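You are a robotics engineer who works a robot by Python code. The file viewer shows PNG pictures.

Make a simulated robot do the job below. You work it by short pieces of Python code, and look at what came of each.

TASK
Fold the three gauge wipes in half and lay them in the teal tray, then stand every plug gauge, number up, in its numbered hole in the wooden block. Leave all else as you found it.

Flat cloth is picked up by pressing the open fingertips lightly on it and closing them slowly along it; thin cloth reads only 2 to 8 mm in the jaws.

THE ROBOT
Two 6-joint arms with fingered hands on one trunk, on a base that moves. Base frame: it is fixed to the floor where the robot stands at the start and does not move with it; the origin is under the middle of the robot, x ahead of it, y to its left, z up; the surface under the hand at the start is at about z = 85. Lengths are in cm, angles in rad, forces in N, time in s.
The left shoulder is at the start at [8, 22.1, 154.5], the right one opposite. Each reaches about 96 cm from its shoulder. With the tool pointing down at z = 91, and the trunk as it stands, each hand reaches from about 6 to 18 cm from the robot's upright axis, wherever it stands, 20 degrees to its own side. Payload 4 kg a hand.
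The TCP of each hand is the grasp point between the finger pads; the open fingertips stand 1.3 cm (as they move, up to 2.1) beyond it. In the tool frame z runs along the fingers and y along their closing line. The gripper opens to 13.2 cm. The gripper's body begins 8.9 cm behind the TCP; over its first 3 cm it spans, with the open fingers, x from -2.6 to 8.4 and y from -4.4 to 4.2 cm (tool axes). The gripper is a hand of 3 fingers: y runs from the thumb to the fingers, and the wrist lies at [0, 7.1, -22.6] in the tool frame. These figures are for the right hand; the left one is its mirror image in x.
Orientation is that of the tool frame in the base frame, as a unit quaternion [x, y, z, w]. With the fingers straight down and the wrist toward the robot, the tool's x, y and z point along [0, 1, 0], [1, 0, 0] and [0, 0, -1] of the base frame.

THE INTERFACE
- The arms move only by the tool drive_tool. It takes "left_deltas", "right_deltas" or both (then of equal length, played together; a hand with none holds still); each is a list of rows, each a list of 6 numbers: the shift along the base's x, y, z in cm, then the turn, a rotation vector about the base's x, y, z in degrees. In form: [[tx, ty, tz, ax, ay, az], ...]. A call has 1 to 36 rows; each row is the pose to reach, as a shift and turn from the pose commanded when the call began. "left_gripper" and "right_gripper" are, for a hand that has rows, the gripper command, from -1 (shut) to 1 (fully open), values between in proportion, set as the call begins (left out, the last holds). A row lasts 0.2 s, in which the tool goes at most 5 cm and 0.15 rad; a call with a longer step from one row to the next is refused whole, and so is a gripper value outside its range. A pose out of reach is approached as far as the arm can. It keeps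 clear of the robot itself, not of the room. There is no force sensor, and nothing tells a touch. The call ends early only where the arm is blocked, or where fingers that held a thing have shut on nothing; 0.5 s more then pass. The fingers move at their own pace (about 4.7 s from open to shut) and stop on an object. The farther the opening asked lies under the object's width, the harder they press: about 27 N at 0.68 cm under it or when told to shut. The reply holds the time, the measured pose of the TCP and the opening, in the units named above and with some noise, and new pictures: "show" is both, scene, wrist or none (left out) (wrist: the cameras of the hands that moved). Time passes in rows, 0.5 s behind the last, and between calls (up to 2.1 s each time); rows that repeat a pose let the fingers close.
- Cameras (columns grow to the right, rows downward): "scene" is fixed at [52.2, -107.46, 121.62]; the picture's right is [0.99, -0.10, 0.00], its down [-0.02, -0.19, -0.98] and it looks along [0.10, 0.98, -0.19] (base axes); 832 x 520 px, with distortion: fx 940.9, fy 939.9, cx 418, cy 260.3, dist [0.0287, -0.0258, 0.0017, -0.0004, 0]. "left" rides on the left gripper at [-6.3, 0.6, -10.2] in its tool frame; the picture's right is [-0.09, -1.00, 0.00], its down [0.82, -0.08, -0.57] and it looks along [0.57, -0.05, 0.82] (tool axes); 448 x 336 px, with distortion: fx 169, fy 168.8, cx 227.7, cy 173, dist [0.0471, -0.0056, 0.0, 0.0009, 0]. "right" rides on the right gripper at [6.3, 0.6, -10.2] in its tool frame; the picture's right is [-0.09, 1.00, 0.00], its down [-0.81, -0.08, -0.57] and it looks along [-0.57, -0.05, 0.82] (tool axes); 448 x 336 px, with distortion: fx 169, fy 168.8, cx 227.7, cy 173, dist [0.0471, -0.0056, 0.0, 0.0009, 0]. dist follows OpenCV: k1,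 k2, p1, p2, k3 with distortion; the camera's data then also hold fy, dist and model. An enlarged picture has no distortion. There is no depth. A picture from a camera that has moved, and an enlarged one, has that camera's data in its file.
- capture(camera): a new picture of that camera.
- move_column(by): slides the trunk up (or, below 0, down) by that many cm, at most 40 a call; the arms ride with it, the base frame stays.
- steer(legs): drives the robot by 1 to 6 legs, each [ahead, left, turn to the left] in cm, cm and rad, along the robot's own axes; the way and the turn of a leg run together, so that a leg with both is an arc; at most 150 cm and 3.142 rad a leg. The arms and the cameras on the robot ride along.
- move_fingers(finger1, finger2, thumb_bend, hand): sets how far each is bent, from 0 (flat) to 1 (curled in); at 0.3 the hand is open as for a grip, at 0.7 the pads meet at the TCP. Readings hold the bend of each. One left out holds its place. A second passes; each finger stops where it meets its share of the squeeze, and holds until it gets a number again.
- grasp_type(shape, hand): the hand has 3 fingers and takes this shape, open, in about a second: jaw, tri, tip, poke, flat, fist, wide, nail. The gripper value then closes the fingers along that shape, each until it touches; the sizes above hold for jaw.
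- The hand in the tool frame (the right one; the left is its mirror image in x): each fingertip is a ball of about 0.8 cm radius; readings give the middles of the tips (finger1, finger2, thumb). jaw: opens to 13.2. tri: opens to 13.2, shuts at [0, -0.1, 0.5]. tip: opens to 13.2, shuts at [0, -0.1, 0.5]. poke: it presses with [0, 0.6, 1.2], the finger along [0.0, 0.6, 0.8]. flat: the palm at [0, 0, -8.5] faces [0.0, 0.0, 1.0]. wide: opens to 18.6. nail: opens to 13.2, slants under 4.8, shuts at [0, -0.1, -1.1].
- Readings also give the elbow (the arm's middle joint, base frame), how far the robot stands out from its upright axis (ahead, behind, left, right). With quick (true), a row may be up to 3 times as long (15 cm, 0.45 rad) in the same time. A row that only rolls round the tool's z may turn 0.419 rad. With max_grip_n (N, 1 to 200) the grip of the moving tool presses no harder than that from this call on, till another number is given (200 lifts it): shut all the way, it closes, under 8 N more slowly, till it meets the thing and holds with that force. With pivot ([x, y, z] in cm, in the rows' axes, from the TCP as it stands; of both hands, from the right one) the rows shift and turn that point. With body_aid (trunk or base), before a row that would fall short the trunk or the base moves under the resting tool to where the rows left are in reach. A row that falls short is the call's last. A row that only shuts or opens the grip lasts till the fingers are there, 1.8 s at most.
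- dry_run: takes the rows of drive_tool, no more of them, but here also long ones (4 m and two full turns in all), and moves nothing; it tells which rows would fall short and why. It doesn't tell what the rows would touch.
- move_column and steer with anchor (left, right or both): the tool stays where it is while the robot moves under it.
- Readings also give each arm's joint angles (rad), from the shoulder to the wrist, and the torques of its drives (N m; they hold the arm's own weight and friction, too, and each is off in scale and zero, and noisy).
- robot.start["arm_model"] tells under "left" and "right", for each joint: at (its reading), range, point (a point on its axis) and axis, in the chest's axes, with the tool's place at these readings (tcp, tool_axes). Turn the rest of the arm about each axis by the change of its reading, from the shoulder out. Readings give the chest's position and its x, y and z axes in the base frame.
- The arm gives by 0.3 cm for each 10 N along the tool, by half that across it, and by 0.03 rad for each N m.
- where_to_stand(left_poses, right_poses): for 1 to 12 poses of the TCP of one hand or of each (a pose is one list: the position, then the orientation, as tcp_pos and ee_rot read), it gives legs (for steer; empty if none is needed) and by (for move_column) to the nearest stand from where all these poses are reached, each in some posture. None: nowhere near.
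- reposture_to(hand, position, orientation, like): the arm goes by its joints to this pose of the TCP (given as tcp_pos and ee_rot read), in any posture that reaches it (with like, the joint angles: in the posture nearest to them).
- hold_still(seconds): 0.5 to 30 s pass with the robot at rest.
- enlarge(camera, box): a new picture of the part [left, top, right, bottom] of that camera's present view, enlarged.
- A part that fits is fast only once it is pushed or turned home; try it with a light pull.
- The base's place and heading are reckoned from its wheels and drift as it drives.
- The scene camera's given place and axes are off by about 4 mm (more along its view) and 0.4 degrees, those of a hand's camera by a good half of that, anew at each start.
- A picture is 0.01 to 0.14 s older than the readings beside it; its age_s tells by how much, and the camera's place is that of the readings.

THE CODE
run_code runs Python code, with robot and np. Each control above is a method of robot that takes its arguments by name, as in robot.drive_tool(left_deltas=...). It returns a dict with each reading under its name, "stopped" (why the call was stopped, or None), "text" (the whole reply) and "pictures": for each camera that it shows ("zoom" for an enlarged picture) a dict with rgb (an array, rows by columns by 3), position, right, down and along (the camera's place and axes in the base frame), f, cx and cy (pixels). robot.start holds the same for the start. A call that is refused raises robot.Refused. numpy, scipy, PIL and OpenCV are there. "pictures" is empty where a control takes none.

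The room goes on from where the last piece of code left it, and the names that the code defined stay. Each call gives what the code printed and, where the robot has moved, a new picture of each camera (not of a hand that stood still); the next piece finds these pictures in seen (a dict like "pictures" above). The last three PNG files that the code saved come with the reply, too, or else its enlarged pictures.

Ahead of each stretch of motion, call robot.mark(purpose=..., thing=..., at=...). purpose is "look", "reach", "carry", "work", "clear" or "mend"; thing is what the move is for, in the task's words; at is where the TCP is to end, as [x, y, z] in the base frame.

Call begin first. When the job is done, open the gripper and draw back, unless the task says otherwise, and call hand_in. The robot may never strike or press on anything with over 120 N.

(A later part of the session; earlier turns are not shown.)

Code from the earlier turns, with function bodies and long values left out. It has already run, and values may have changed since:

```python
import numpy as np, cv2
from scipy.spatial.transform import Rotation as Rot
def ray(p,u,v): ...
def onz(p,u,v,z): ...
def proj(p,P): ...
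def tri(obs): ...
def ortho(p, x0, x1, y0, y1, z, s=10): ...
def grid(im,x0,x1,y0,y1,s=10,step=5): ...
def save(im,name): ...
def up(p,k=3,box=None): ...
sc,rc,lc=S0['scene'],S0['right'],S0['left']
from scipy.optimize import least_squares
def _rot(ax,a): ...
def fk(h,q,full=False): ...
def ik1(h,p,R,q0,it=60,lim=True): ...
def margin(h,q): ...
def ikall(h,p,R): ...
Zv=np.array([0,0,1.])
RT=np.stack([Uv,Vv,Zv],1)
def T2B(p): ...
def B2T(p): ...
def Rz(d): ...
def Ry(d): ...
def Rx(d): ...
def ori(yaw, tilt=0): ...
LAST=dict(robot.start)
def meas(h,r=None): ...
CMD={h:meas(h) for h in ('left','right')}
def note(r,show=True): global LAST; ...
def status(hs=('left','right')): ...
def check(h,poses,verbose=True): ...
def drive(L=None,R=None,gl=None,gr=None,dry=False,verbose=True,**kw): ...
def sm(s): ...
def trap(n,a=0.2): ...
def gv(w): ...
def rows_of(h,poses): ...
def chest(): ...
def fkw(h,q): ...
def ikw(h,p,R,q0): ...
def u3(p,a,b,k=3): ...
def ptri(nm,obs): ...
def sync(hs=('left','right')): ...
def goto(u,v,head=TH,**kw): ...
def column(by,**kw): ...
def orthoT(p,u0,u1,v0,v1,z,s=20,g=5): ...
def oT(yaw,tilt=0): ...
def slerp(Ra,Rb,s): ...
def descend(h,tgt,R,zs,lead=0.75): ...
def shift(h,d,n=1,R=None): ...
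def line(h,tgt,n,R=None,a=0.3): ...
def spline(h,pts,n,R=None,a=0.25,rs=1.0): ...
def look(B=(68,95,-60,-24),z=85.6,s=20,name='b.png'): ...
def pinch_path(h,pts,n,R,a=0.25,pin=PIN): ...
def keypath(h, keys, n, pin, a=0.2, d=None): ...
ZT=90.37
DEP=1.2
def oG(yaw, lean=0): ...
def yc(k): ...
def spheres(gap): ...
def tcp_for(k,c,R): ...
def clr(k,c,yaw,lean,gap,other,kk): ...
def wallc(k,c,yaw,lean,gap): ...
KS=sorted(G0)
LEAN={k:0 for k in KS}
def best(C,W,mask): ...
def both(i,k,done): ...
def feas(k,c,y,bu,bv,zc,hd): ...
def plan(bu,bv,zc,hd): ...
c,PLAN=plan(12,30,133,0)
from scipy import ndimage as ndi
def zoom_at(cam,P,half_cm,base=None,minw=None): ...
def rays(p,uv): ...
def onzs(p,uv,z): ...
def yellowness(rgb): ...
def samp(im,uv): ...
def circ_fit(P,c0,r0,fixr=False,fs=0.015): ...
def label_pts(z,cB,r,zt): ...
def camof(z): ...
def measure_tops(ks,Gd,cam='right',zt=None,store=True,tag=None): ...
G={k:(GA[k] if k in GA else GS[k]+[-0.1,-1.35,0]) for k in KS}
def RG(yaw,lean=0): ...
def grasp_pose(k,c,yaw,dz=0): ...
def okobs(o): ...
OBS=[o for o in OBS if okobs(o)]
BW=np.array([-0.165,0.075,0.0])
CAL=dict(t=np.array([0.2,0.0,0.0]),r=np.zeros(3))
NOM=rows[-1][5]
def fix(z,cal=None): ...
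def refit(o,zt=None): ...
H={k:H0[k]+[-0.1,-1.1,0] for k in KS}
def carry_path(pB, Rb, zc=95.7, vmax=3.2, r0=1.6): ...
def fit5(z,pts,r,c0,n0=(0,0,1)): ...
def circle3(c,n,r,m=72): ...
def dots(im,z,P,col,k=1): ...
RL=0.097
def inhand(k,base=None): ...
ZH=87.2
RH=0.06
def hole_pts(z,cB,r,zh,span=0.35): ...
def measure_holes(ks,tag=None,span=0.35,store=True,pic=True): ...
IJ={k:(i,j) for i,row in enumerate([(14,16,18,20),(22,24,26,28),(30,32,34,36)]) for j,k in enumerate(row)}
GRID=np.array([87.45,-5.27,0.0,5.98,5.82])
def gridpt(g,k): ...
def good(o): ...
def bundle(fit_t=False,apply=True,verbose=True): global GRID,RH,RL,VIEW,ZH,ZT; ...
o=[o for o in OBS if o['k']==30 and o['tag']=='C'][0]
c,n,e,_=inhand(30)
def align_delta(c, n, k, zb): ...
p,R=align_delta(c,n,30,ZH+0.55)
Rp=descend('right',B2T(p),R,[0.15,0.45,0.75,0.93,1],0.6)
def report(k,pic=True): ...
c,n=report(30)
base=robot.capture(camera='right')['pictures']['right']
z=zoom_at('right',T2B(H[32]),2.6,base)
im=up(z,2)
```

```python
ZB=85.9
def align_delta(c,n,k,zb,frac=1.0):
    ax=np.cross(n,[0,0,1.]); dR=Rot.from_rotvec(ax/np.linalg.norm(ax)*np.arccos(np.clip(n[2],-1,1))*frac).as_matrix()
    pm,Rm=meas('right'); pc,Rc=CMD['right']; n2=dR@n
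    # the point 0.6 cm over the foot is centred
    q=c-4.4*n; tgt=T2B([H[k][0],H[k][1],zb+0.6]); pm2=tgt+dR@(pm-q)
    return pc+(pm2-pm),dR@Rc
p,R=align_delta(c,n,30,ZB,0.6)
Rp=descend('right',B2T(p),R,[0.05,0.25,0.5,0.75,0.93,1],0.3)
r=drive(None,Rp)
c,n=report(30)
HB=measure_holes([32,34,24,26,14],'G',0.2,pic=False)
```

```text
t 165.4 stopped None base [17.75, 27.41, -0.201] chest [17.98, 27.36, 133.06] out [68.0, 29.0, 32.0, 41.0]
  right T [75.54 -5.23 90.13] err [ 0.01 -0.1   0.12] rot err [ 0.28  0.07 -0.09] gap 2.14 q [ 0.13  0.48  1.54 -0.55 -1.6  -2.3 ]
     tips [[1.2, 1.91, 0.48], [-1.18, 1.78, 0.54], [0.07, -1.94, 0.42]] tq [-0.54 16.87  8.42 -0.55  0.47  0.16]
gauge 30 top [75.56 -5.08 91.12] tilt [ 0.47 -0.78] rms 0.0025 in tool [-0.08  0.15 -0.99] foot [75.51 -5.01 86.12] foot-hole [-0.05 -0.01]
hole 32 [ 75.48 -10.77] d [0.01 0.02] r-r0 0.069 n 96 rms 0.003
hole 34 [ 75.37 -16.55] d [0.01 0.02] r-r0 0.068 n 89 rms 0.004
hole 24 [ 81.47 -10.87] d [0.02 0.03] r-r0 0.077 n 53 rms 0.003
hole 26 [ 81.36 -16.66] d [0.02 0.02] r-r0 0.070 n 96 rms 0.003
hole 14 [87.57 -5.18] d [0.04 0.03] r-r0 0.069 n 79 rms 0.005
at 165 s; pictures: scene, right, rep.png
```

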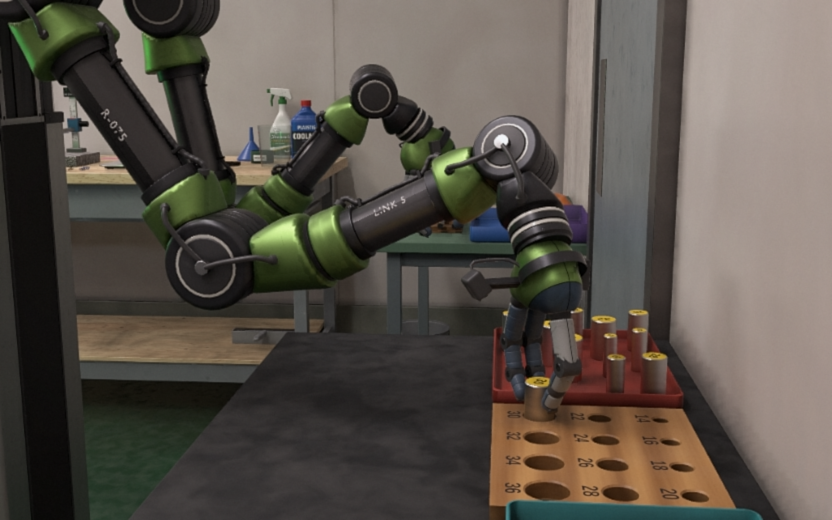

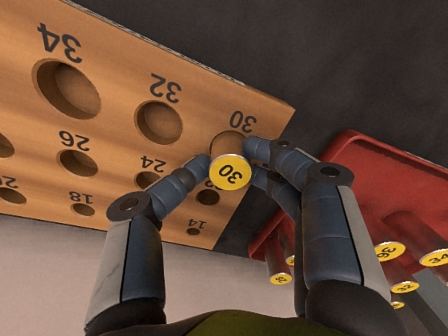

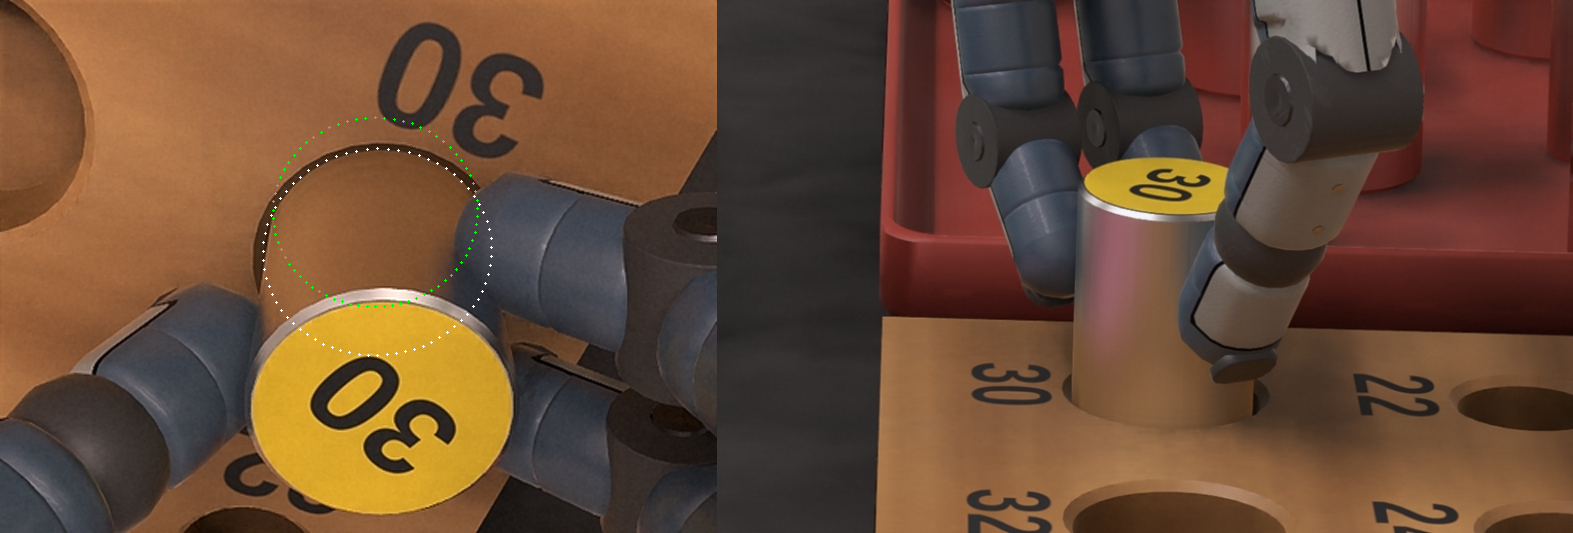

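```python
robot.mark(purpose='clear',thing='plug gauge 30',at=T2B([75.6,-5.2,95]).tolist())
r=drive(None,[CMD['right']],gr=gv(3.7))
c,n=report(30)
```

```text
t 166.6 stopped None base [17.75, 27.41, -0.201] chest [17.97, 27.36, 133.06] out [68.0, 29.0, 32.0, 41.0]
  right T [75.5  -5.22 89.92] err [-0.03 -0.08 -0.09] rot err [ 0.35  0.22 -0.09] gap 3.54 q [ 0.13  0.48  1.54 -0.55 -1.59 -2.29]
     tips [[1.15, 2.66, 0.48], [-1.24, 2.59, 0.61], [-0.02, -2.86, 0.41]] tq [-0.24 16.85  7.47 -0.44  0.18  0.09]
gauge 30 top [75.53 -5.02 91.1 ] tilt [-0.16  0.07] rms 0.0022 in tool [-0.11  0.2  -1.18] foot [75.55 -5.02 86.1 ] foot-hole [-0.02 -0.02]
at 167 s; pictures: scene, right, rep.png
```

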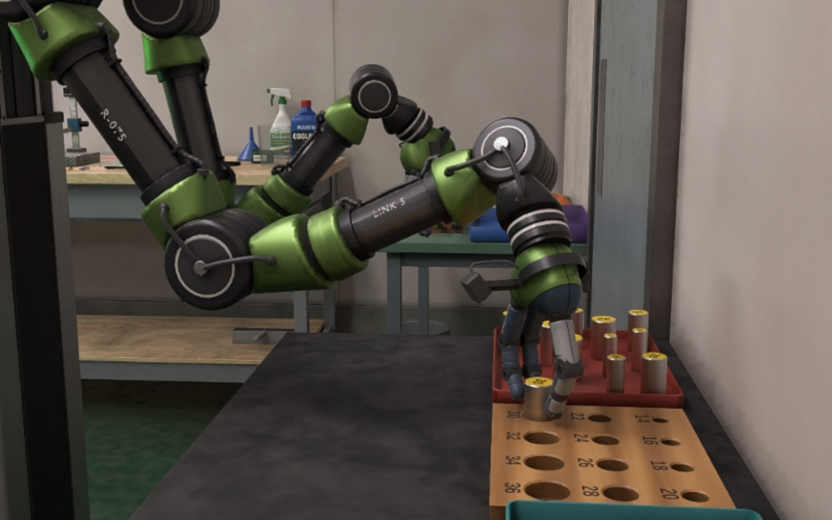

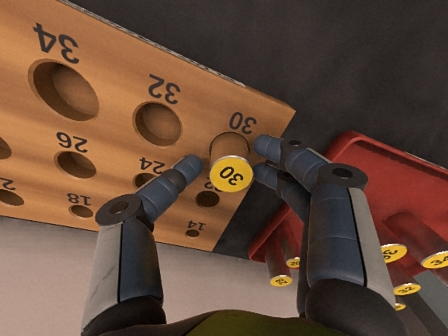

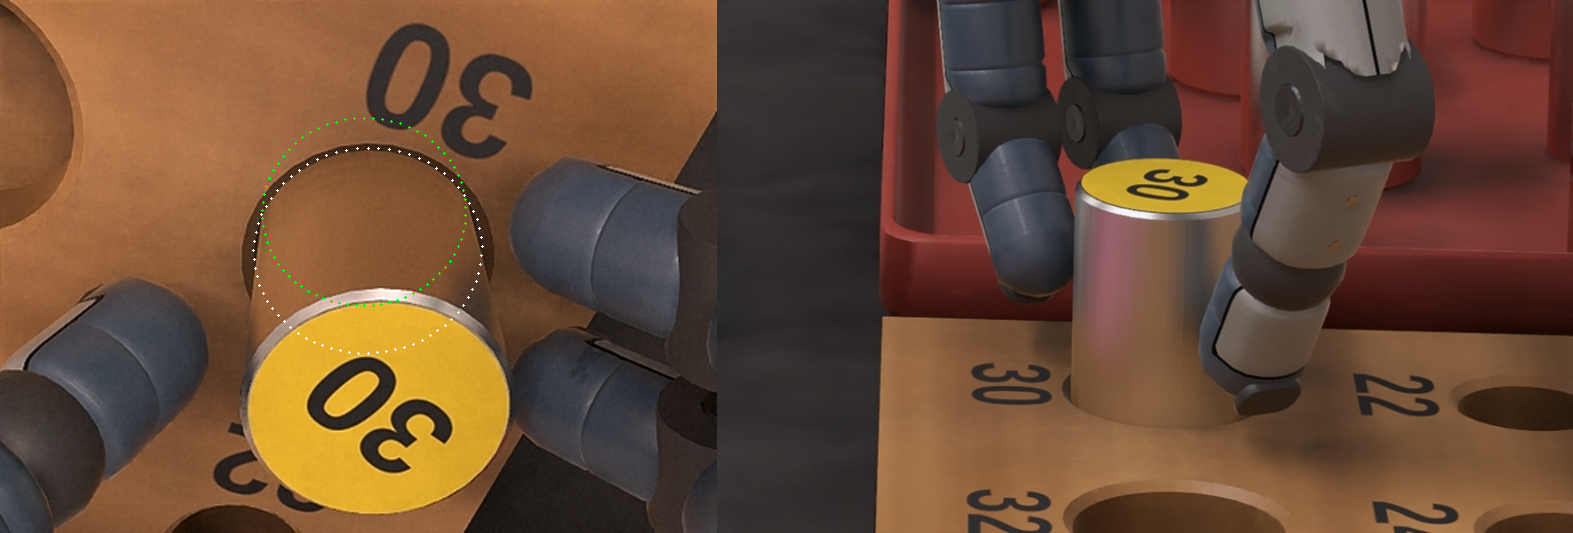

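```python
print(PLAN); print(LEAN); print(CAL); print(ZB,ZT,ZH)
status()
```

```text
[(30, 115, 1.37, 115, 9.0, 0.11, 0.28), (20, 130, 1.39, 130, 1.84, 0.44, 0.25), (28, 115, 1.8, 115, 3.57, 0.47, 0.59), (26, 110, 1.78, 135, 1.42, 0.14, 0.32), (24, 155, 1.41, 150, 1.96, 0.33, 0.1), (36, 160, 1.32, 135, 1.96, 0.3, 0.15), (34, 135, 2.02, 135, 1.42, 0.29, 0.22), (32, 180, 1.37, 145, 1.19, 0.11, 0.14), (18, 120, 1.61, 125, 1.27, 0.46, 0.55), (16, 125, 4.48, 125, 1.57, 0.38, 0.52), (14, 130, 9.0, 130, 1.99, 0.31, 0.58), (22, 125, 7.99, 125, 1.27, 0.27, 0.44)]
{14: 0, 16: 0, 18: 7, 20: 0, 22: 0, 24: 0, 26: 12, 28: 7, 30: 0, 32: 0, 34: 0, 36: 0}
{'t': array([0.2, 0. , 0. ]), 'r': array([-0.  , -0.01,  0.  ])}
85.9 90.48535044204759 87.34043558848352
t 166.6 stopped None base [17.75, 27.41, -0.201] chest [17.97, 27.36, 133.06] out [68.0, 29.0, 32.0, 41.0]
  left T [62.51 53.15 98.04] err [-0.06 -0.12 -0.08] rot err [0. 0. 0.] gap 4.23 q [-0.05  0.07  2.36 -0.31 -1.61 -2.77]
     tips [[-1.23, 2.93, 0.46], [1.11, 2.89, 0.49], [-0.02, -2.99, 0.3]] tq [ 1.15  8.56  5.62 -0.01  0.52 -0.14]
  right T [75.5  -5.22 89.92] err [-0.03 -0.08 -0.09] rot err [ 0.35  0.22 -0.09] gap 3.54 q [ 0.13  0.48  1.54 -0.55 -1.59 -2.29]
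     tips [[1.15, 2.66, 0.48], [-1.24, 2.59, 0.61], [-0.02, -2.86, 0.41]] tq [-0.24 16.85  7.47 -0.44  0.18  0.09]
at 167 s; pictures: none, as the robot has not moved
```

```python
a=robot.capture(camera='scene')['pictures']['scene']; b=robot.capture(camera='right')['pictures']['right']
save(a['rgb'],'sc.png'); save(up(b,2),'r.png')
```

```text
at 167 s; pictures: sc.png, r.png
```

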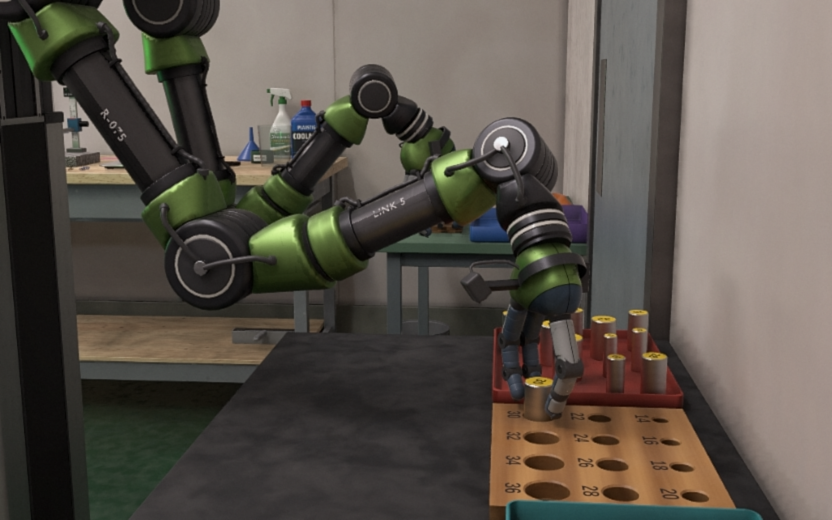

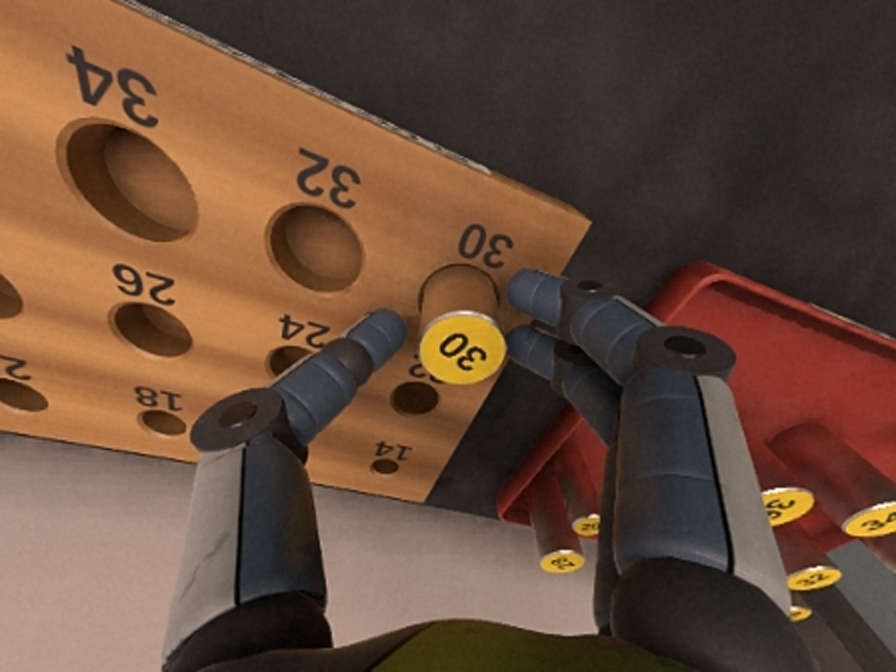

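```python
ZB=86.05
def tops_cal(ks,zt=None,pic=True):
    base=robot.capture(camera='right')['pictures']['right']; out={}; tiles=[]; h=zt or ZT
    for k in ks:
        cB=T2B(G[k]); cB[2]=h; c=proj(fix(base),cB)[0]
        if not(5<c[0]<443 and 5<c[1]<331): continue
        z=zoom_at('right',cB,k/20+0.9,base); zf=fix(z); pts=label_pts(zf,cB,k/20-RL,h)
        if pts is None: print(k,'none'); continue
        P=onzs(zf,pts,h); x,ok,res=circ_fit(P,P.mean(0),k/20-RL); cT=B2T([x[0],x[1],h])
        print(k,'T',cT[:2],'d',(cT-G[k])[:2],'r-r0 %.3f'%(x[2]-k/20+RL),'n',ok.sum(),'rms %.3f'%res[ok].std())
        out[k]=(cT,x[2]-k/20+RL,ok.sum())
        im=z['rgb'].copy()
        for p in pts[ok]: cv2.circle(im,(int(round(p[0])),int(round(p[1]))),1,(0,255,0),-1)
        tiles.append(cv2.resize(im,(336,250)))
    while len(tiles)%4: tiles.append(np.zeros((250,336,3),np.uint8))
    if tiles and pic: save(np.vstack([np.hstack(tiles[i:i+4]) for i in range(0,len(tiles),4)]),'tops.png')
    return out
o=tops_cal([20,28,36,34,32,26])
PLACED=[30]; LEFT=[k for k in KS if k!=30]
def path_clear(poses,gap,skip=(),held=None):
    # least clearance of the fingers (and the held gauge) to standing gauges along a path
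    S=spheres(gap); best=(9,None,None); P0=[CMD['right']]+list(poses)
    for i in range(len(P0)-1):
        for t in (0.25,0.5,0.75,1):
            p=P0[i][0]*(1-t)+P0[i+1][0]*t; R=slerp(P0[i][1],P0[i+1][1],t); SS=S
            if held: SS=np.r_[S,[[0,yc(held),0.45-DEP+zz,held/20] for zz in np.linspace(held/20,5-0.3*held/20,5)]]
            P=(SS[:,:3]@R.T+p)@RT
            for kk in KS:
                if kk in skip or kk==held: continue
                c,zt=(H[kk],91.1) if kk in PLACED else (G[kk],ZT)
                dr=np.hypot(P[:,0]-c[0],P[:,1]-c[1])-kk/20; dz=P[:,2]-zt
                d=(np.where((dr>0)&(dz>0),np.hypot(dr,dz),np.maximum(dr,dz))-SS[:,3]).min()
                if d<best[0]: best=(round(d,2),kk,i)
    return best
print(B2T(T2B([1,2,3.])), np.array(T2B([1,2,3.]))@RT)
P=carry_path(*grasp_pose(20,G[20],130),zc=93.3,r0=1.3)
print(np.array([B2T(p) for p,R in P]))
print(path_clear(P,3.0),path_clear(P,3.0,skip=(30,20)),path_clear(P,3.5))
drive(None,P,dry=True)
```

```text
20 T [84.68  6.14] d [0.07 0.05] r-r0 0.005 n 60 rms 0.004
28 T [88.99  6.84] d [0.08 0.05] r-r0 0.001 n 90 rms 0.002
36 T [79.97 13.92] d [0.06 0.06] r-r0 0.009 n 51 rms 0.005
34 T [78.8  19.97] d [0.05 0.1 ] r-r0 0.009 n 57 rms 0.002
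32 T [85.33 22.94] d [0.06 0.09] r-r0 0.005 n 78 rms 0.004
26 T [90.36 26.9 ] d [0.1  0.14] r-r0 0.007 n 46 rms 0.003
[1. 2. 3.] [1. 2. 3.]
[[75.53 -5.14 90.34]
 [75.53 -5.14 91.33]
 [75.53 -5.13 92.91]
 [76.53 -3.93 93.98]
 [78.38 -1.7  94.08]
 [80.3   0.61 94.08]
 [82.21  2.92 94.08]
 [84.01  5.08 93.89]
 [84.73  5.95 92.63]
 [84.73  5.95 91.05]
 [84.73  5.95 90.06]
 [84.73  5.95 89.74]]
(np.float64(0.09), 30, 1) (np.float64(1.31), 14, 11) (np.float64(0.31), 30, 0)
right n 12 ikerr 0.0001 margin 0.34 dq 0.08 step 3.00 ang 0.073 qend [-0.07  0.69  1.16 -0.55 -1.41 -2.25]
every row is in reach
right fingertips at the last pose, as now bent (base frame): [[82.0, -8.4, 89.0], [84.1, -7.3, 89.0], [85.7, -12.6, 89.2]]
at 167 s; pictures: scene, tops.png
```

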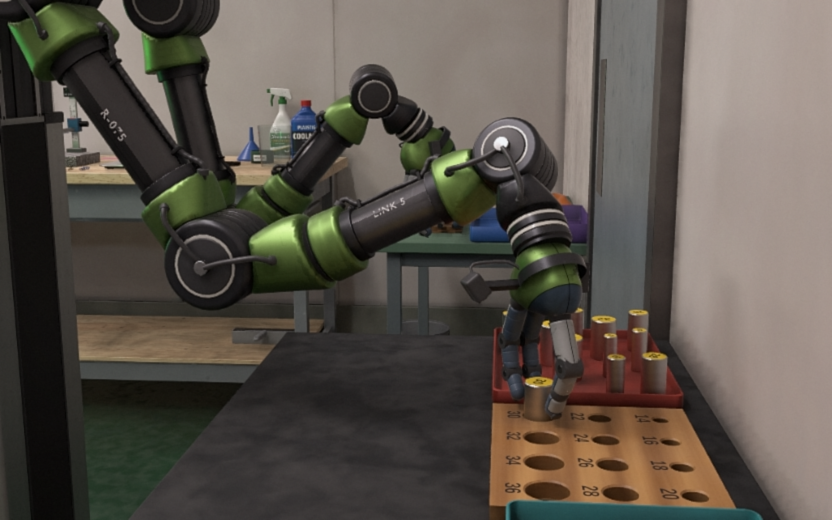

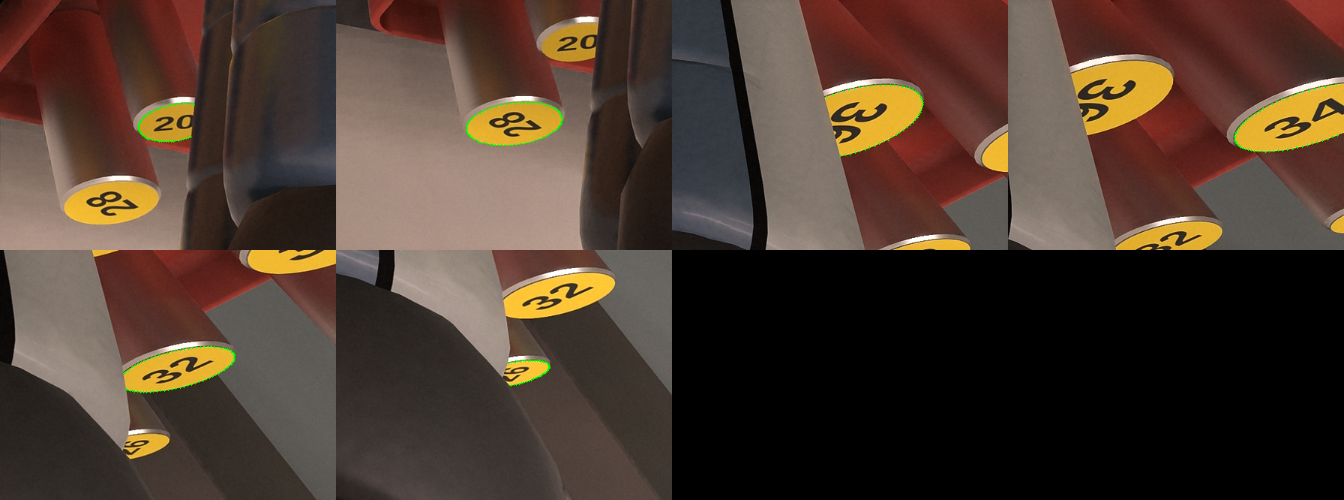

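```python
YAW={p[0]:(p[1],p[3]) for p in PLAN}
def reach(k,gap=None,zc=93.9,yaw=None,go=True):
    pose=grasp_pose(k,G[k],yaw or YAW[k][0]); pose=(pose[0]+[0,0,0.08],pose[1])
    P=carry_path(*pose,zc=zc,r0=1.3); g=gap or LAST['right_finger_gap']
    print('clear',path_clear(P,g),path_clear(P,g,skip=(PLACED[-1],k))); me,mm,q=check('right',P)
    if not go: return P
    assert me<0.01 and mm>0.05
    robot.mark(purpose='reach',thing='plug gauge %d'%k,at=pose[0].tolist())
    r=drive(None,P,gr=None if gap is None else gv(gap))
    o=tops_cal([k]); p,R=meas('right')
    if k in o:
        c=T2B(o[k][0]); print('top in tool',R.T@(c-[0,0,DEP]-p),'want',[0,round(yc(k),2),0.45])
    return o
o=reach(20)
```

```text
clear (np.float64(0.33), 30, 0) (np.float64(1.1), 14, 12)
right n 13 ikerr 0.0001 margin 0.34 dq 0.08 step 2.97 ang 0.075 qend [-0.07  0.69  1.16 -0.55 -1.41 -2.25]
t 169.6 stopped None base [17.75, 27.41, -0.201] chest [18.02, 27.39, 133.06] out [78.0, 29.0, 32.0, 30.0]
  right T [84.71  5.92 89.73] err [-0.02 -0.03 -0.09] rot err [-0.   -0.   -0.19] gap 3.56 q [-0.07  0.67  1.2  -0.55 -1.43 -2.25]
     tips [[1.15, 2.66, 0.48], [-1.24, 2.59, 0.61], [-0.02, -2.86, 0.41]] tq [ 0.71 19.87  7.88 -0.52  0.4   0.04]
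20 T [84.57  6.13] d [-0.04  0.04] r-r0 -0.003 n 90 rms 0.001
top in tool [-0.03  0.25  0.44] want [0, np.float64(0.18), 0.45]
at 170 s; pictures: scene, right, tops.png
```

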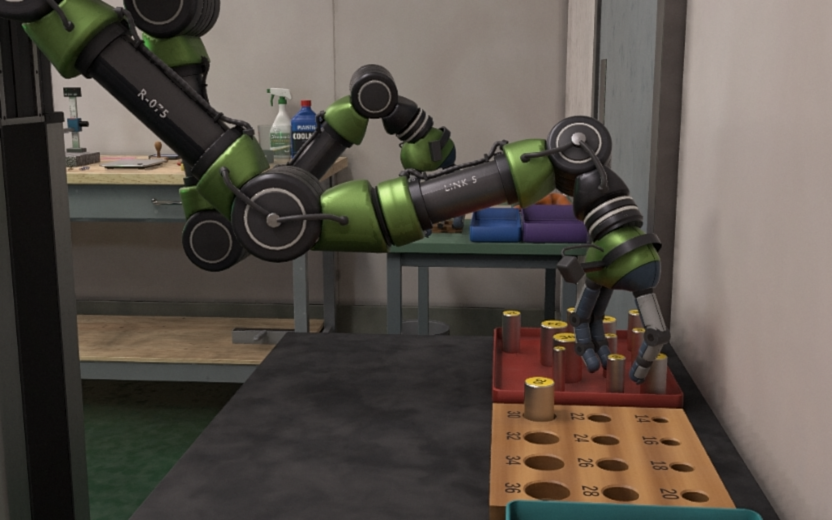

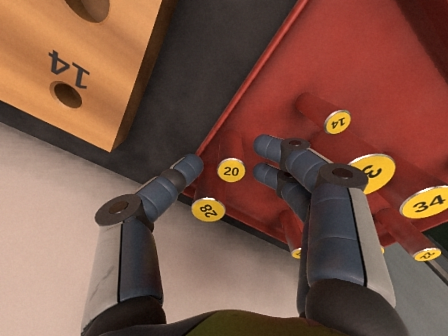

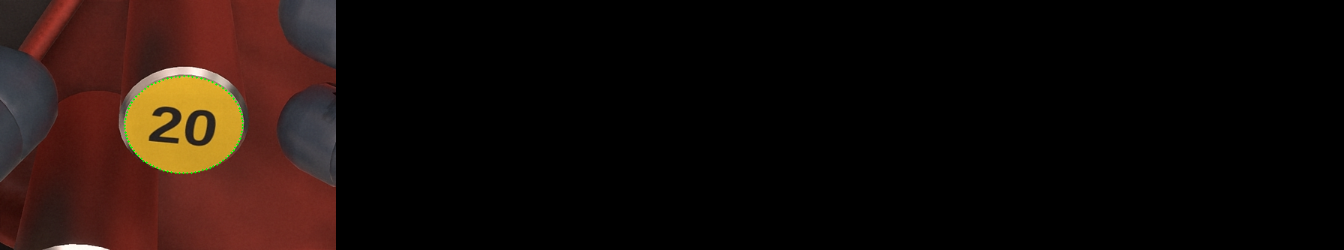

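```python
def close_on(k,o=None,N=12):
    pc,Rc=CMD['right']; rows=[(pc,Rc)]*2
    if o and k in o:
        p,R=meas('right'); e=R.T@(T2B(o[k][0])-[0,0,DEP]-p)-[0,yc(k),0.45]; d=R@e; d[2]=0
        if np.linalg.norm(d)>0.12: rows=[(pc+d,Rc)]*3; print('shift',B2T(d))
    r=drive(None,rows,gr=-1,max_grip_n=N)
    c,n,e,m=inhand(k); p,R=meas('right')
    print('top',B2T(c),'tilt',np.degrees(B2T(n))[:2],'rms %.4f'%e,m,'in tool',R.T@(c-p))
close_on(20,o)
```

```text
t 171.1 stopped None base [17.75, 27.41, -0.201] chest [18.03, 27.38, 133.05] out [78.0, 29.0, 32.0, 30.0]
  right T [84.71  5.9  89.71] err [-0.02 -0.05 -0.11] rot err [-0.   -0.   -0.19] gap 0.97 q [-0.07  0.67  1.2  -0.55 -1.43 -2.25]
     tips [[1.19, 1.41, 0.62], [-1.15, 1.27, 0.54], [-0.04, -1.33, 0.39]] tq [-0.32 20.06  8.41 -0.48  0.27 -0.02]
top [84.55  6.21 90.54] tilt [-0.75  0.98] rms 0.0010 90 in tool [-0.08  0.34 -0.83]
at 171 s; pictures: scene, right, 372_zoom.png
```

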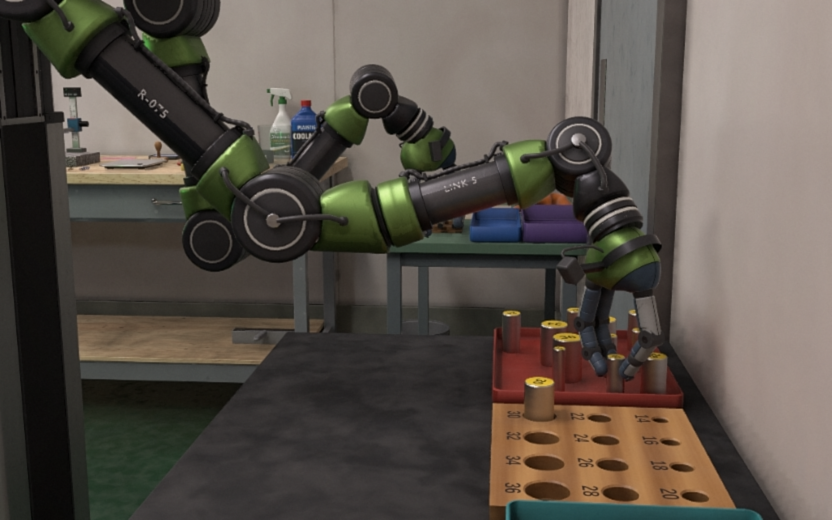

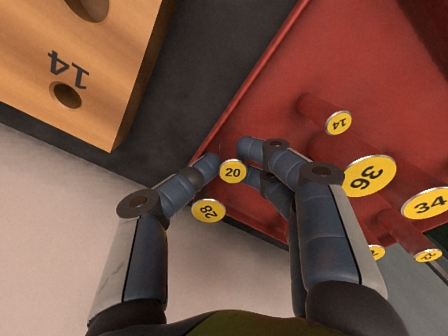

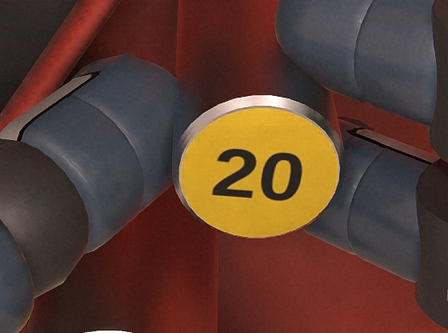

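```python
def carry(k,zc,foot=88.0,yaw=None,go=True):
    c,n,e,m=inhand(k); p,R=meas('right'); loc=R.T@(c-p)
    Rb=RT@oG(yaw or YAW[k][1],LEAN[k]); tgt=T2B([H[k][0],H[k][1],foot+5])-Rb@loc+T2B([0.02,0.05,0.1])
    P=carry_path(tgt,Rb,zc=zc)
    print('clear',path_clear(P,k/10-0.8,held=k),'zmax',max(p[2] for p,R in P)); me,mm,q=check('right',P)
    if not go: return P
    assert me<0.01 and mm>0.05
    robot.mark(purpose='carry',thing='plug gauge %d'%k,at=(tgt+[0,0,ZB-foot]).tolist())
    r=drive(None,P)
    if r['stopped']: sync(('right',)); return
    h=measure_holes([k],store=False,pic=False)
    return report(k)
cn=carry(20,93.4)
```

```text
clear (np.float64(1.5), 28, 1) zmax 94.36
right n 16 ikerr 0.0001 margin 0.42 dq 0.12 step 3.12 ang 0.000 qend [ 0.37  1.01  0.63 -0.36 -1.03 -2.56]
t 175.7 stopped None base [17.75, 27.41, -0.201] chest [18.04, 27.25, 133.05] out [81.0, 29.0, 32.0, 58.0]
  right T [ 87.4  -22.89  92.14] err [-0.01 -0.05 -0.13] rot err [ 0.   -0.   -0.19] gap 0.87 q [ 0.37  0.98  0.7  -0.35 -1.06 -2.57]
     tips [[1.19, 1.41, 0.62], [-1.22, 1.29, 0.48], [-0.04, -1.33, 0.39]] tq [-0.1  24.2   8.7  -0.29  0.42  0.06]
hole 20 [ 87.37 -22.56] d [0.14 0.02] r-r0 0.152 n 30 rms 0.008
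gauge 20 top [ 87.24 -22.61  92.95] tilt [-1.81  1.19] rms 0.0010 in tool [-0.06  0.32 -0.81] foot [ 87.4  -22.71  87.96] foot-hole [ 0.17 -0.13]
at 176 s; pictures: scene, right, rep.png
```

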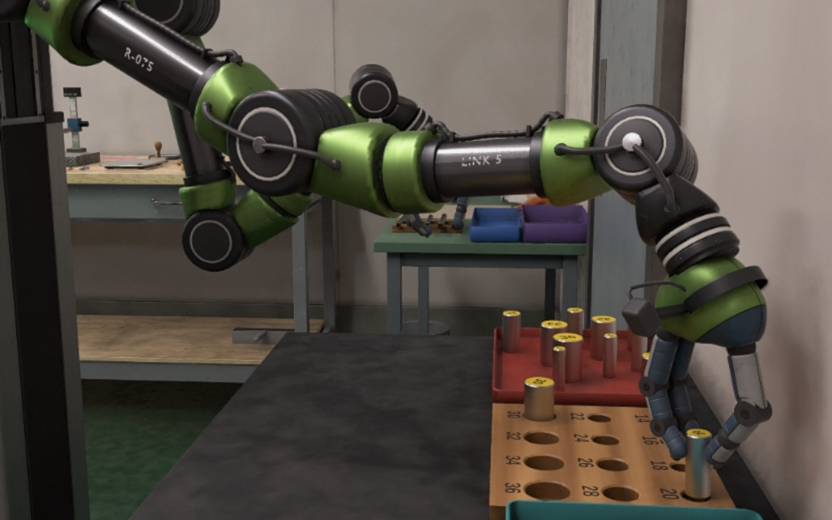

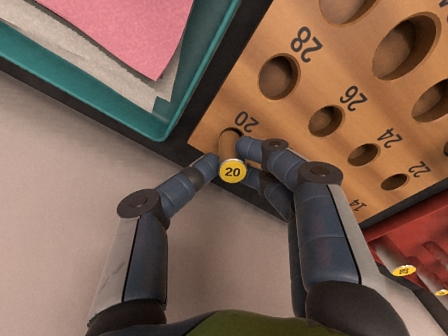

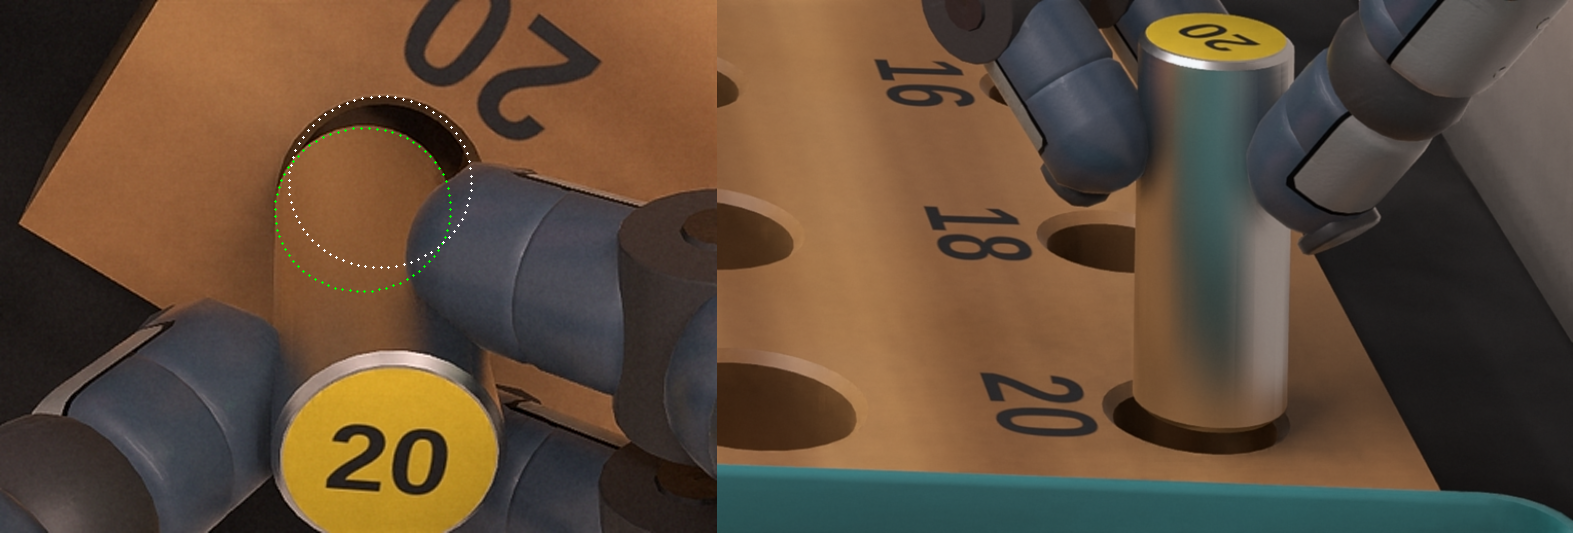

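```python
h=measure_holes([28,26,24,36,34,22],store=False)
for i in range(3):
    c,n,e,m=inhand(20); print(B2T(c),np.degrees(B2T(n))[:2],B2T(c-5*n))
```

```text
hole 28 [ 81.3  -22.41] d [0.06 0.06] r-r0 0.072 n 94 rms 0.003
hole 26 [ 81.4  -16.61] d [0.05 0.07] r-r0 0.072 n 92 rms 0.003
hole 24 [ 81.5  -10.81] d [0.05 0.08] r-r0 0.072 n 96 rms 0.003
hole 34 [ 75.4  -16.51] d [0.04 0.07] r-r0 0.071 n 87 rms 0.004
hole 22 [81.6  -5.01] d [0.04 0.1 ] r-r0 0.069 n 77 rms 0.004
[ 87.24 -22.61  92.95] [-1.81  1.18] [ 87.4  -22.71  87.96]
[ 87.24 -22.61  92.95] [-1.8   1.18] [ 87.4  -22.71  87.96]
[ 87.24 -22.61  92.95] [-1.8   1.17] [ 87.4  -22.71  87.96]
at 176 s; pictures: holes.png
```

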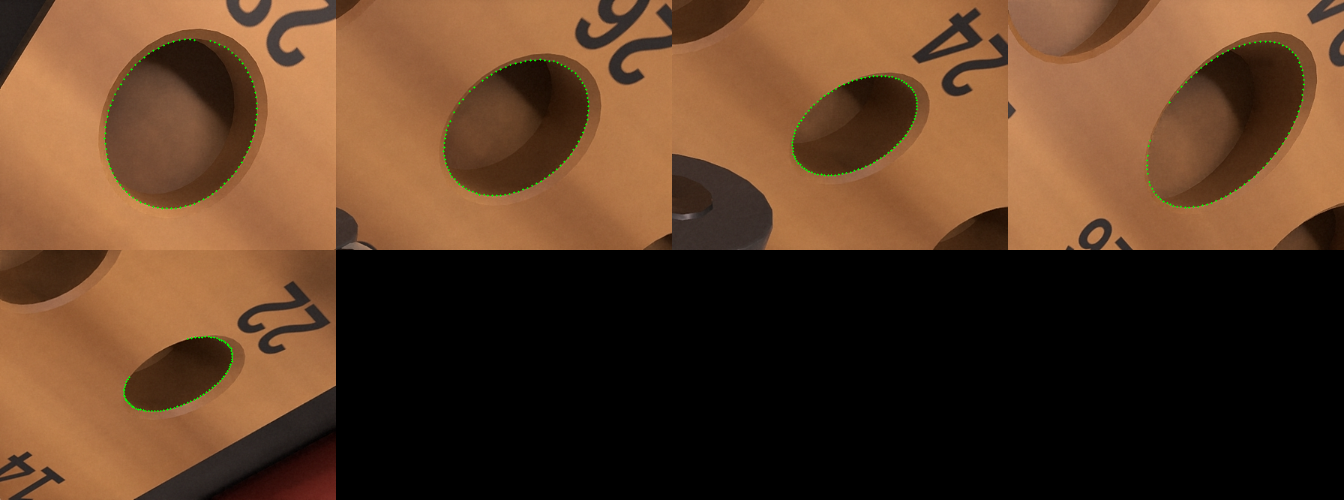

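```python
def local_off(k):
    import io,contextlib
    ks=[j for j in KS if j!=k and j not in PLACED]
    with contextlib.redirect_stdout(io.StringIO()): h=measure_holes(ks,store=False,pic=False)
    if not h: return None
    d=np.array([(h[j]-H[j])[:2] for j in h]); w=np.array([1/np.linalg.norm((H[j]-H[k])[:2])**2 for j in h])
    off=(d*w[:,None]).sum(0)/w.sum(); print('off',off,{j:np.round(x,2).tolist() for j,x in zip(h,d)}); return off
def insert(k,off,frac=0.7,zb=None):
    c,n,e,m=inhand(k); pB,Rb=align_delta(c,n,k,zb or ZB,frac); pB=pB+T2B([off[0],off[1],0])
    P=descend('right',B2T(pB),Rb,[0.03,0.12,0.35,0.62,0.88,1],0.33); me,mm,q=check('right',P); assert me<0.01
    r=drive(None,P)
    if r['stopped']: sync(('right',))
    return report(k)
off=local_off(20); cn=insert(20,off)
```

```text
off [0.05 0.07] {22: [0.04, 0.1], 24: [0.05, 0.08], 26: [0.05, 0.07], 28: [0.06, 0.06], 32: [0.04, 0.09], 34: [0.04, 0.07]}
right n 6 ikerr 0.0001 margin 0.45 dq 0.09 step 0.52 ang 0.013 qend [ 0.37  1.06  0.48 -0.37 -0.96 -2.53]
t 177.1 stopped None base [17.75, 27.41, -0.201] chest [18.04, 27.26, 133.06] out [81.0, 29.0, 32.0, 58.0]
  right T [ 87.42 -22.8   90.3 ] err [ 0.03 -0.1  -0.06] rot err [-0.18  0.06 -0.19] gap 0.87 q [ 0.37  1.02  0.57 -0.37 -1.   -2.55]
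     tips [[1.19, 1.41, 0.62], [-1.22, 1.29, 0.48], [-0.04, -1.33, 0.39]] tq [ 0.06 24.16  8.39 -0.4   0.43  0.08]
gauge 20 top [ 87.28 -22.51  91.12] tilt [-0.54  0.68] rms 0.0016 in tool [-0.06  0.33 -0.82] foot [ 87.32 -22.57  86.12] foot-hole [0.09 0.  ]
at 177 s; pictures: scene, right, rep.png
```

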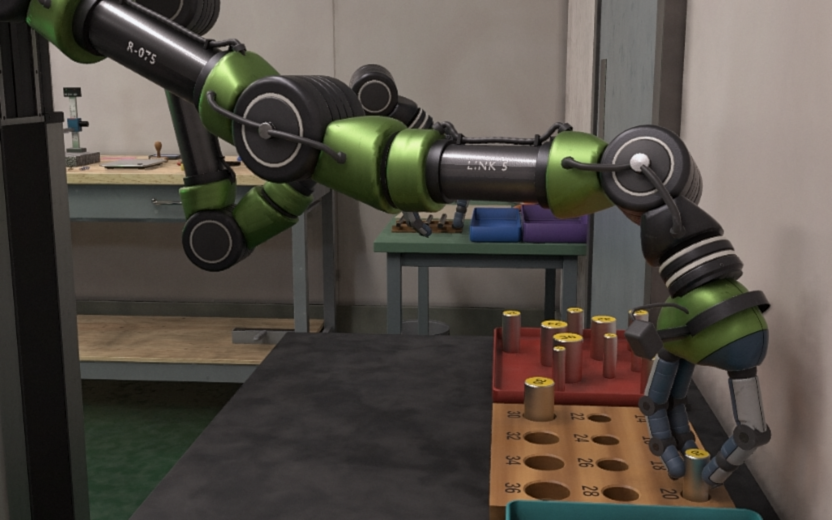

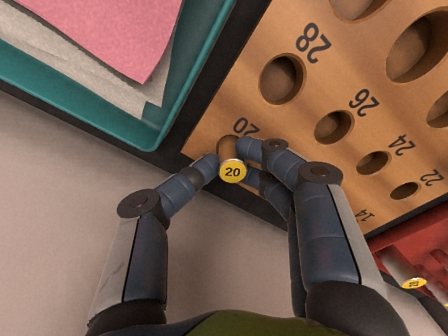

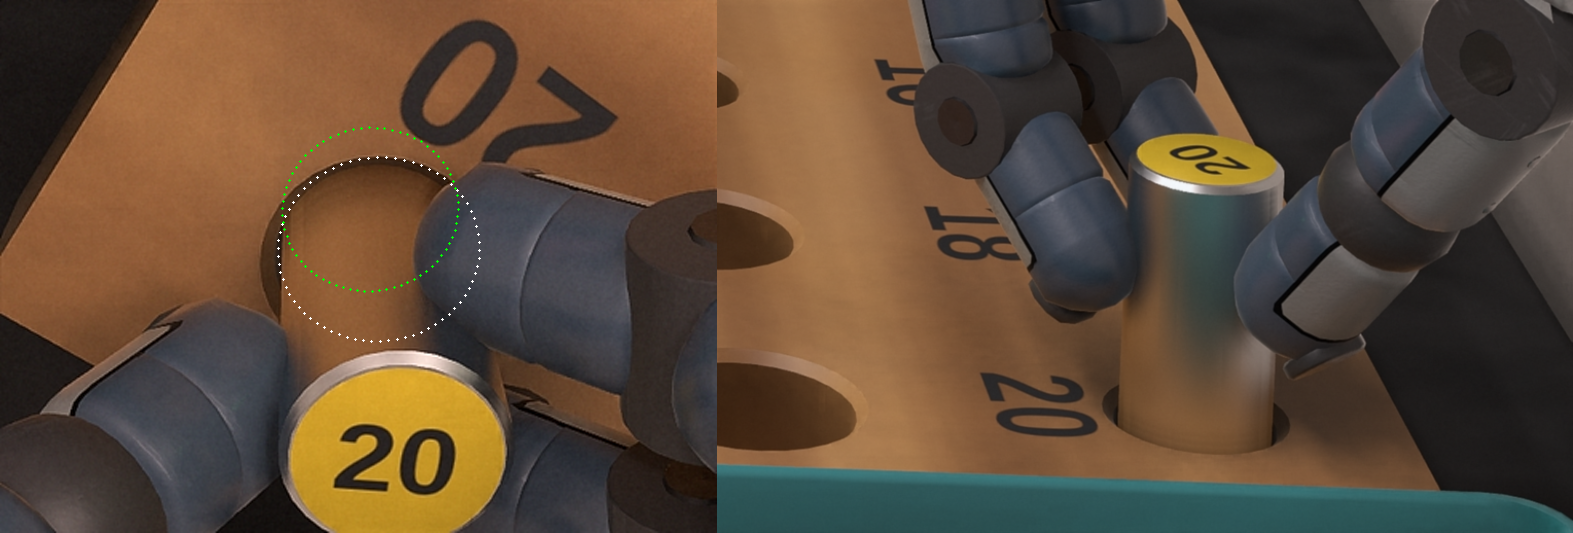

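```python
def release(k,gap):
    print('clear at open',path_clear([CMD['right']],gap,skip=(k,)))
    p=CMD['right'][0]
    robot.mark(purpose='clear',thing='plug gauge %d'%k,at=p.tolist())
    r=drive(None,[CMD['right']],gr=gv(gap))
    c,n,e,m=inhand(k); print('top',B2T(c),'top-hole',(B2T(c)-H[k])[:2],'tilt',np.degrees(B2T(n))[:2],'rms %.4f'%e)
    if k not in PLACED: PLACED.append(k)
    return c,n
release(20,3.8)
P=reach(28,go=False)
```

```text
clear at open (9, None, None)
t 178.4 stopped None base [17.75, 27.41, -0.201] chest [18.02, 27.27, 133.06] out [81.0, 29.0, 32.0, 58.0]
  right T [ 87.38 -22.79  90.29] err [-0.01 -0.09 -0.07] rot err [-0.18  0.06 -0.19] gap 3.75 q [ 0.37  1.02  0.57 -0.37 -1.   -2.55]
     tips [[1.22, 2.68, 0.49], [-1.19, 2.67, 0.6], [-0.05, -2.68, 0.4]] tq [-0.21 24.39  8.01 -0.27  0.47 -0.02]
top [ 87.34 -22.54  91.1 ] top-hole [0.1  0.03] tilt [-0.32  0.14] rms 0.0012
clear (np.float64(0.53), 28, 15) (np.float64(3.35), 16, 17)
right n 18 ikerr 0.0001 margin 0.42 dq 0.10 step 3.15 ang 0.047 qend [-0.07  0.8   0.95 -0.61 -1.39 -1.9 ]
at 178 s; pictures: scene, right, 416_zoom.png
```

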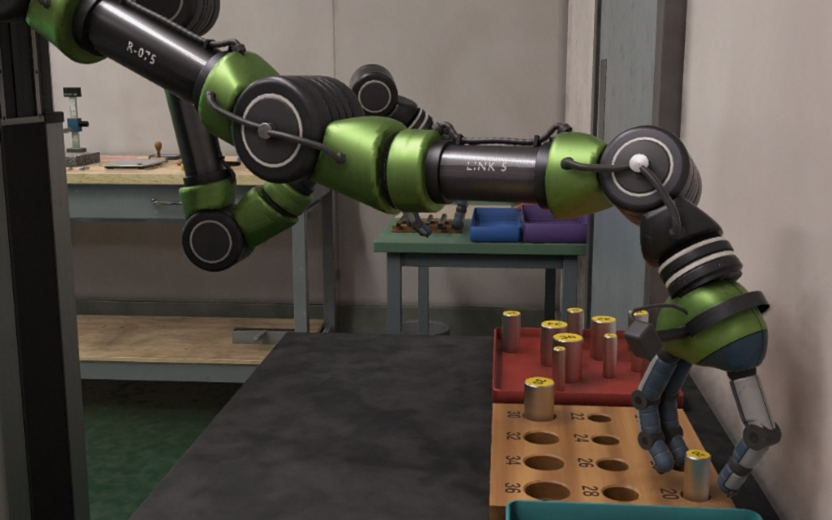

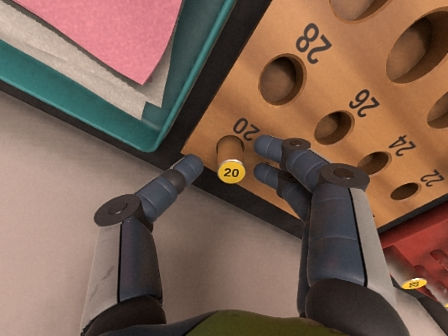

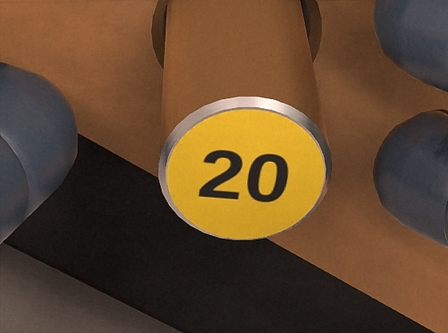

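```python
print(wallc(28,G[28],115,7,3.8))
o=reach(28)
```

```text
2.5380777247039448
clear (np.float64(0.53), 28, 15) (np.float64(3.35), 16, 17)
right n 18 ikerr 0.0001 margin 0.42 dq 0.10 step 3.15 ang 0.047 qend [-0.07  0.8   0.95 -0.61 -1.39 -1.9 ]
t 183.1 stopped None base [17.75, 27.41, -0.201] chest [18.04, 27.38, 133.06] out [81.0, 29.0, 32.0, 30.0]
  right T [88.92  6.55 89.72] err [ 0.   -0.1  -0.09] rot err [-0.12 -0.2  -0.01] gap 3.75 q [-0.07  0.78  1.   -0.61 -1.4  -1.91]
     tips [[1.22, 2.68, 0.49], [-1.24, 2.7, 0.51], [-0.05, -2.68, 0.4]] tq [ 1.64 21.39  7.01 -0.42  0.29  0.11]
28 T [88.94  6.77] d [ 0.03 -0.02] r-r0 -0.002 n 90 rms 0.001
top in tool [-0.06  0.19  0.44] want [0, np.float64(0.13), 0.45]
at 183 s; pictures: scene, right, tops.png
```

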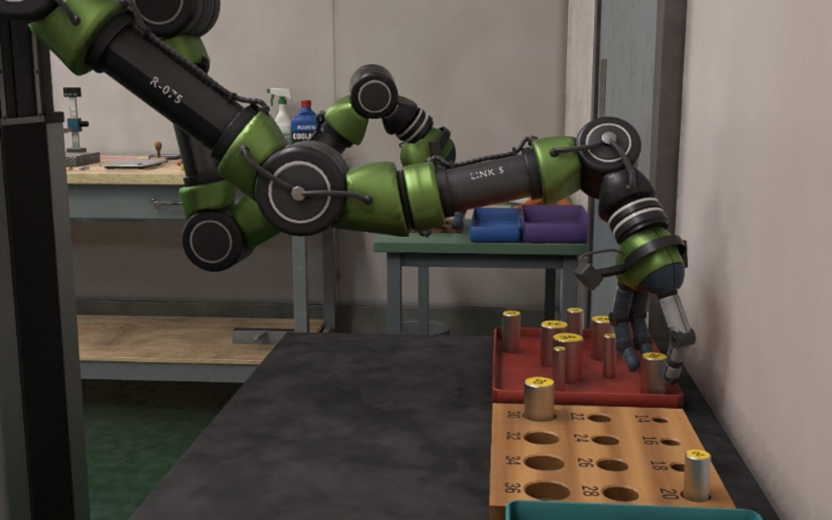

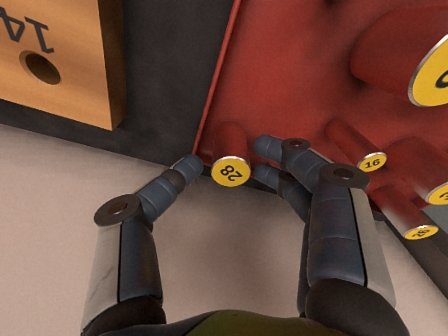

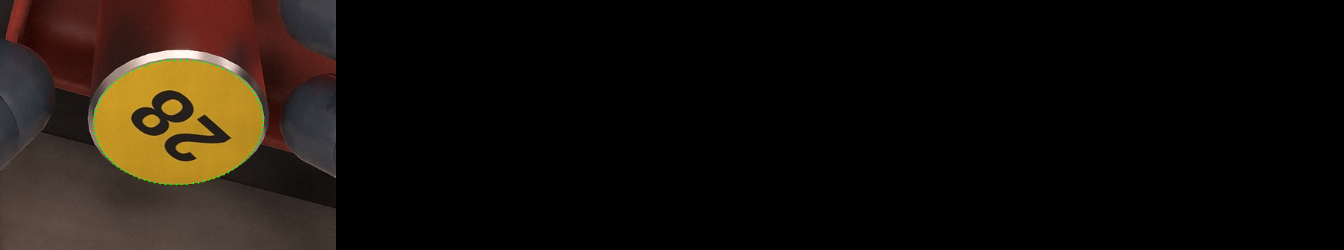

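```python
close_on(28,o); P=carry(28,93.4,go=False)
```

```text
t 184.9 stopped None base [17.75, 27.41, -0.201] chest [18.06, 27.37, 133.05] out [80.0, 29.0, 32.0, 30.0]
  right T [88.92  6.57 89.65] err [ 0.01 -0.09 -0.16] rot err [-0.12 -0.2  -0.01] gap 2.14 q [-0.07  0.78  1.   -0.61 -1.4  -1.91]
     tips [[1.22, 1.9, 0.52], [-1.2, 1.78, 0.48], [0.06, -1.86, 0.39]] tq [ 0.09 22.5   9.01 -0.69  0.42  0.18]
top [88.94  6.82 90.53] tilt [-0.21  0.04] rms 0.0013 90 in tool [-0.23  0.22 -0.86]
clear (np.float64(3.09), 20, 13) zmax 94.36
right n 17 ikerr 0.0000 margin 0.52 dq 0.05 step 3.04 ang 0.000 qend [ 0.41  0.73  1.15 -0.37 -1.28 -2.39]
at 185 s; pictures: scene, right, 424_zoom.png, 426_zoom.png
```

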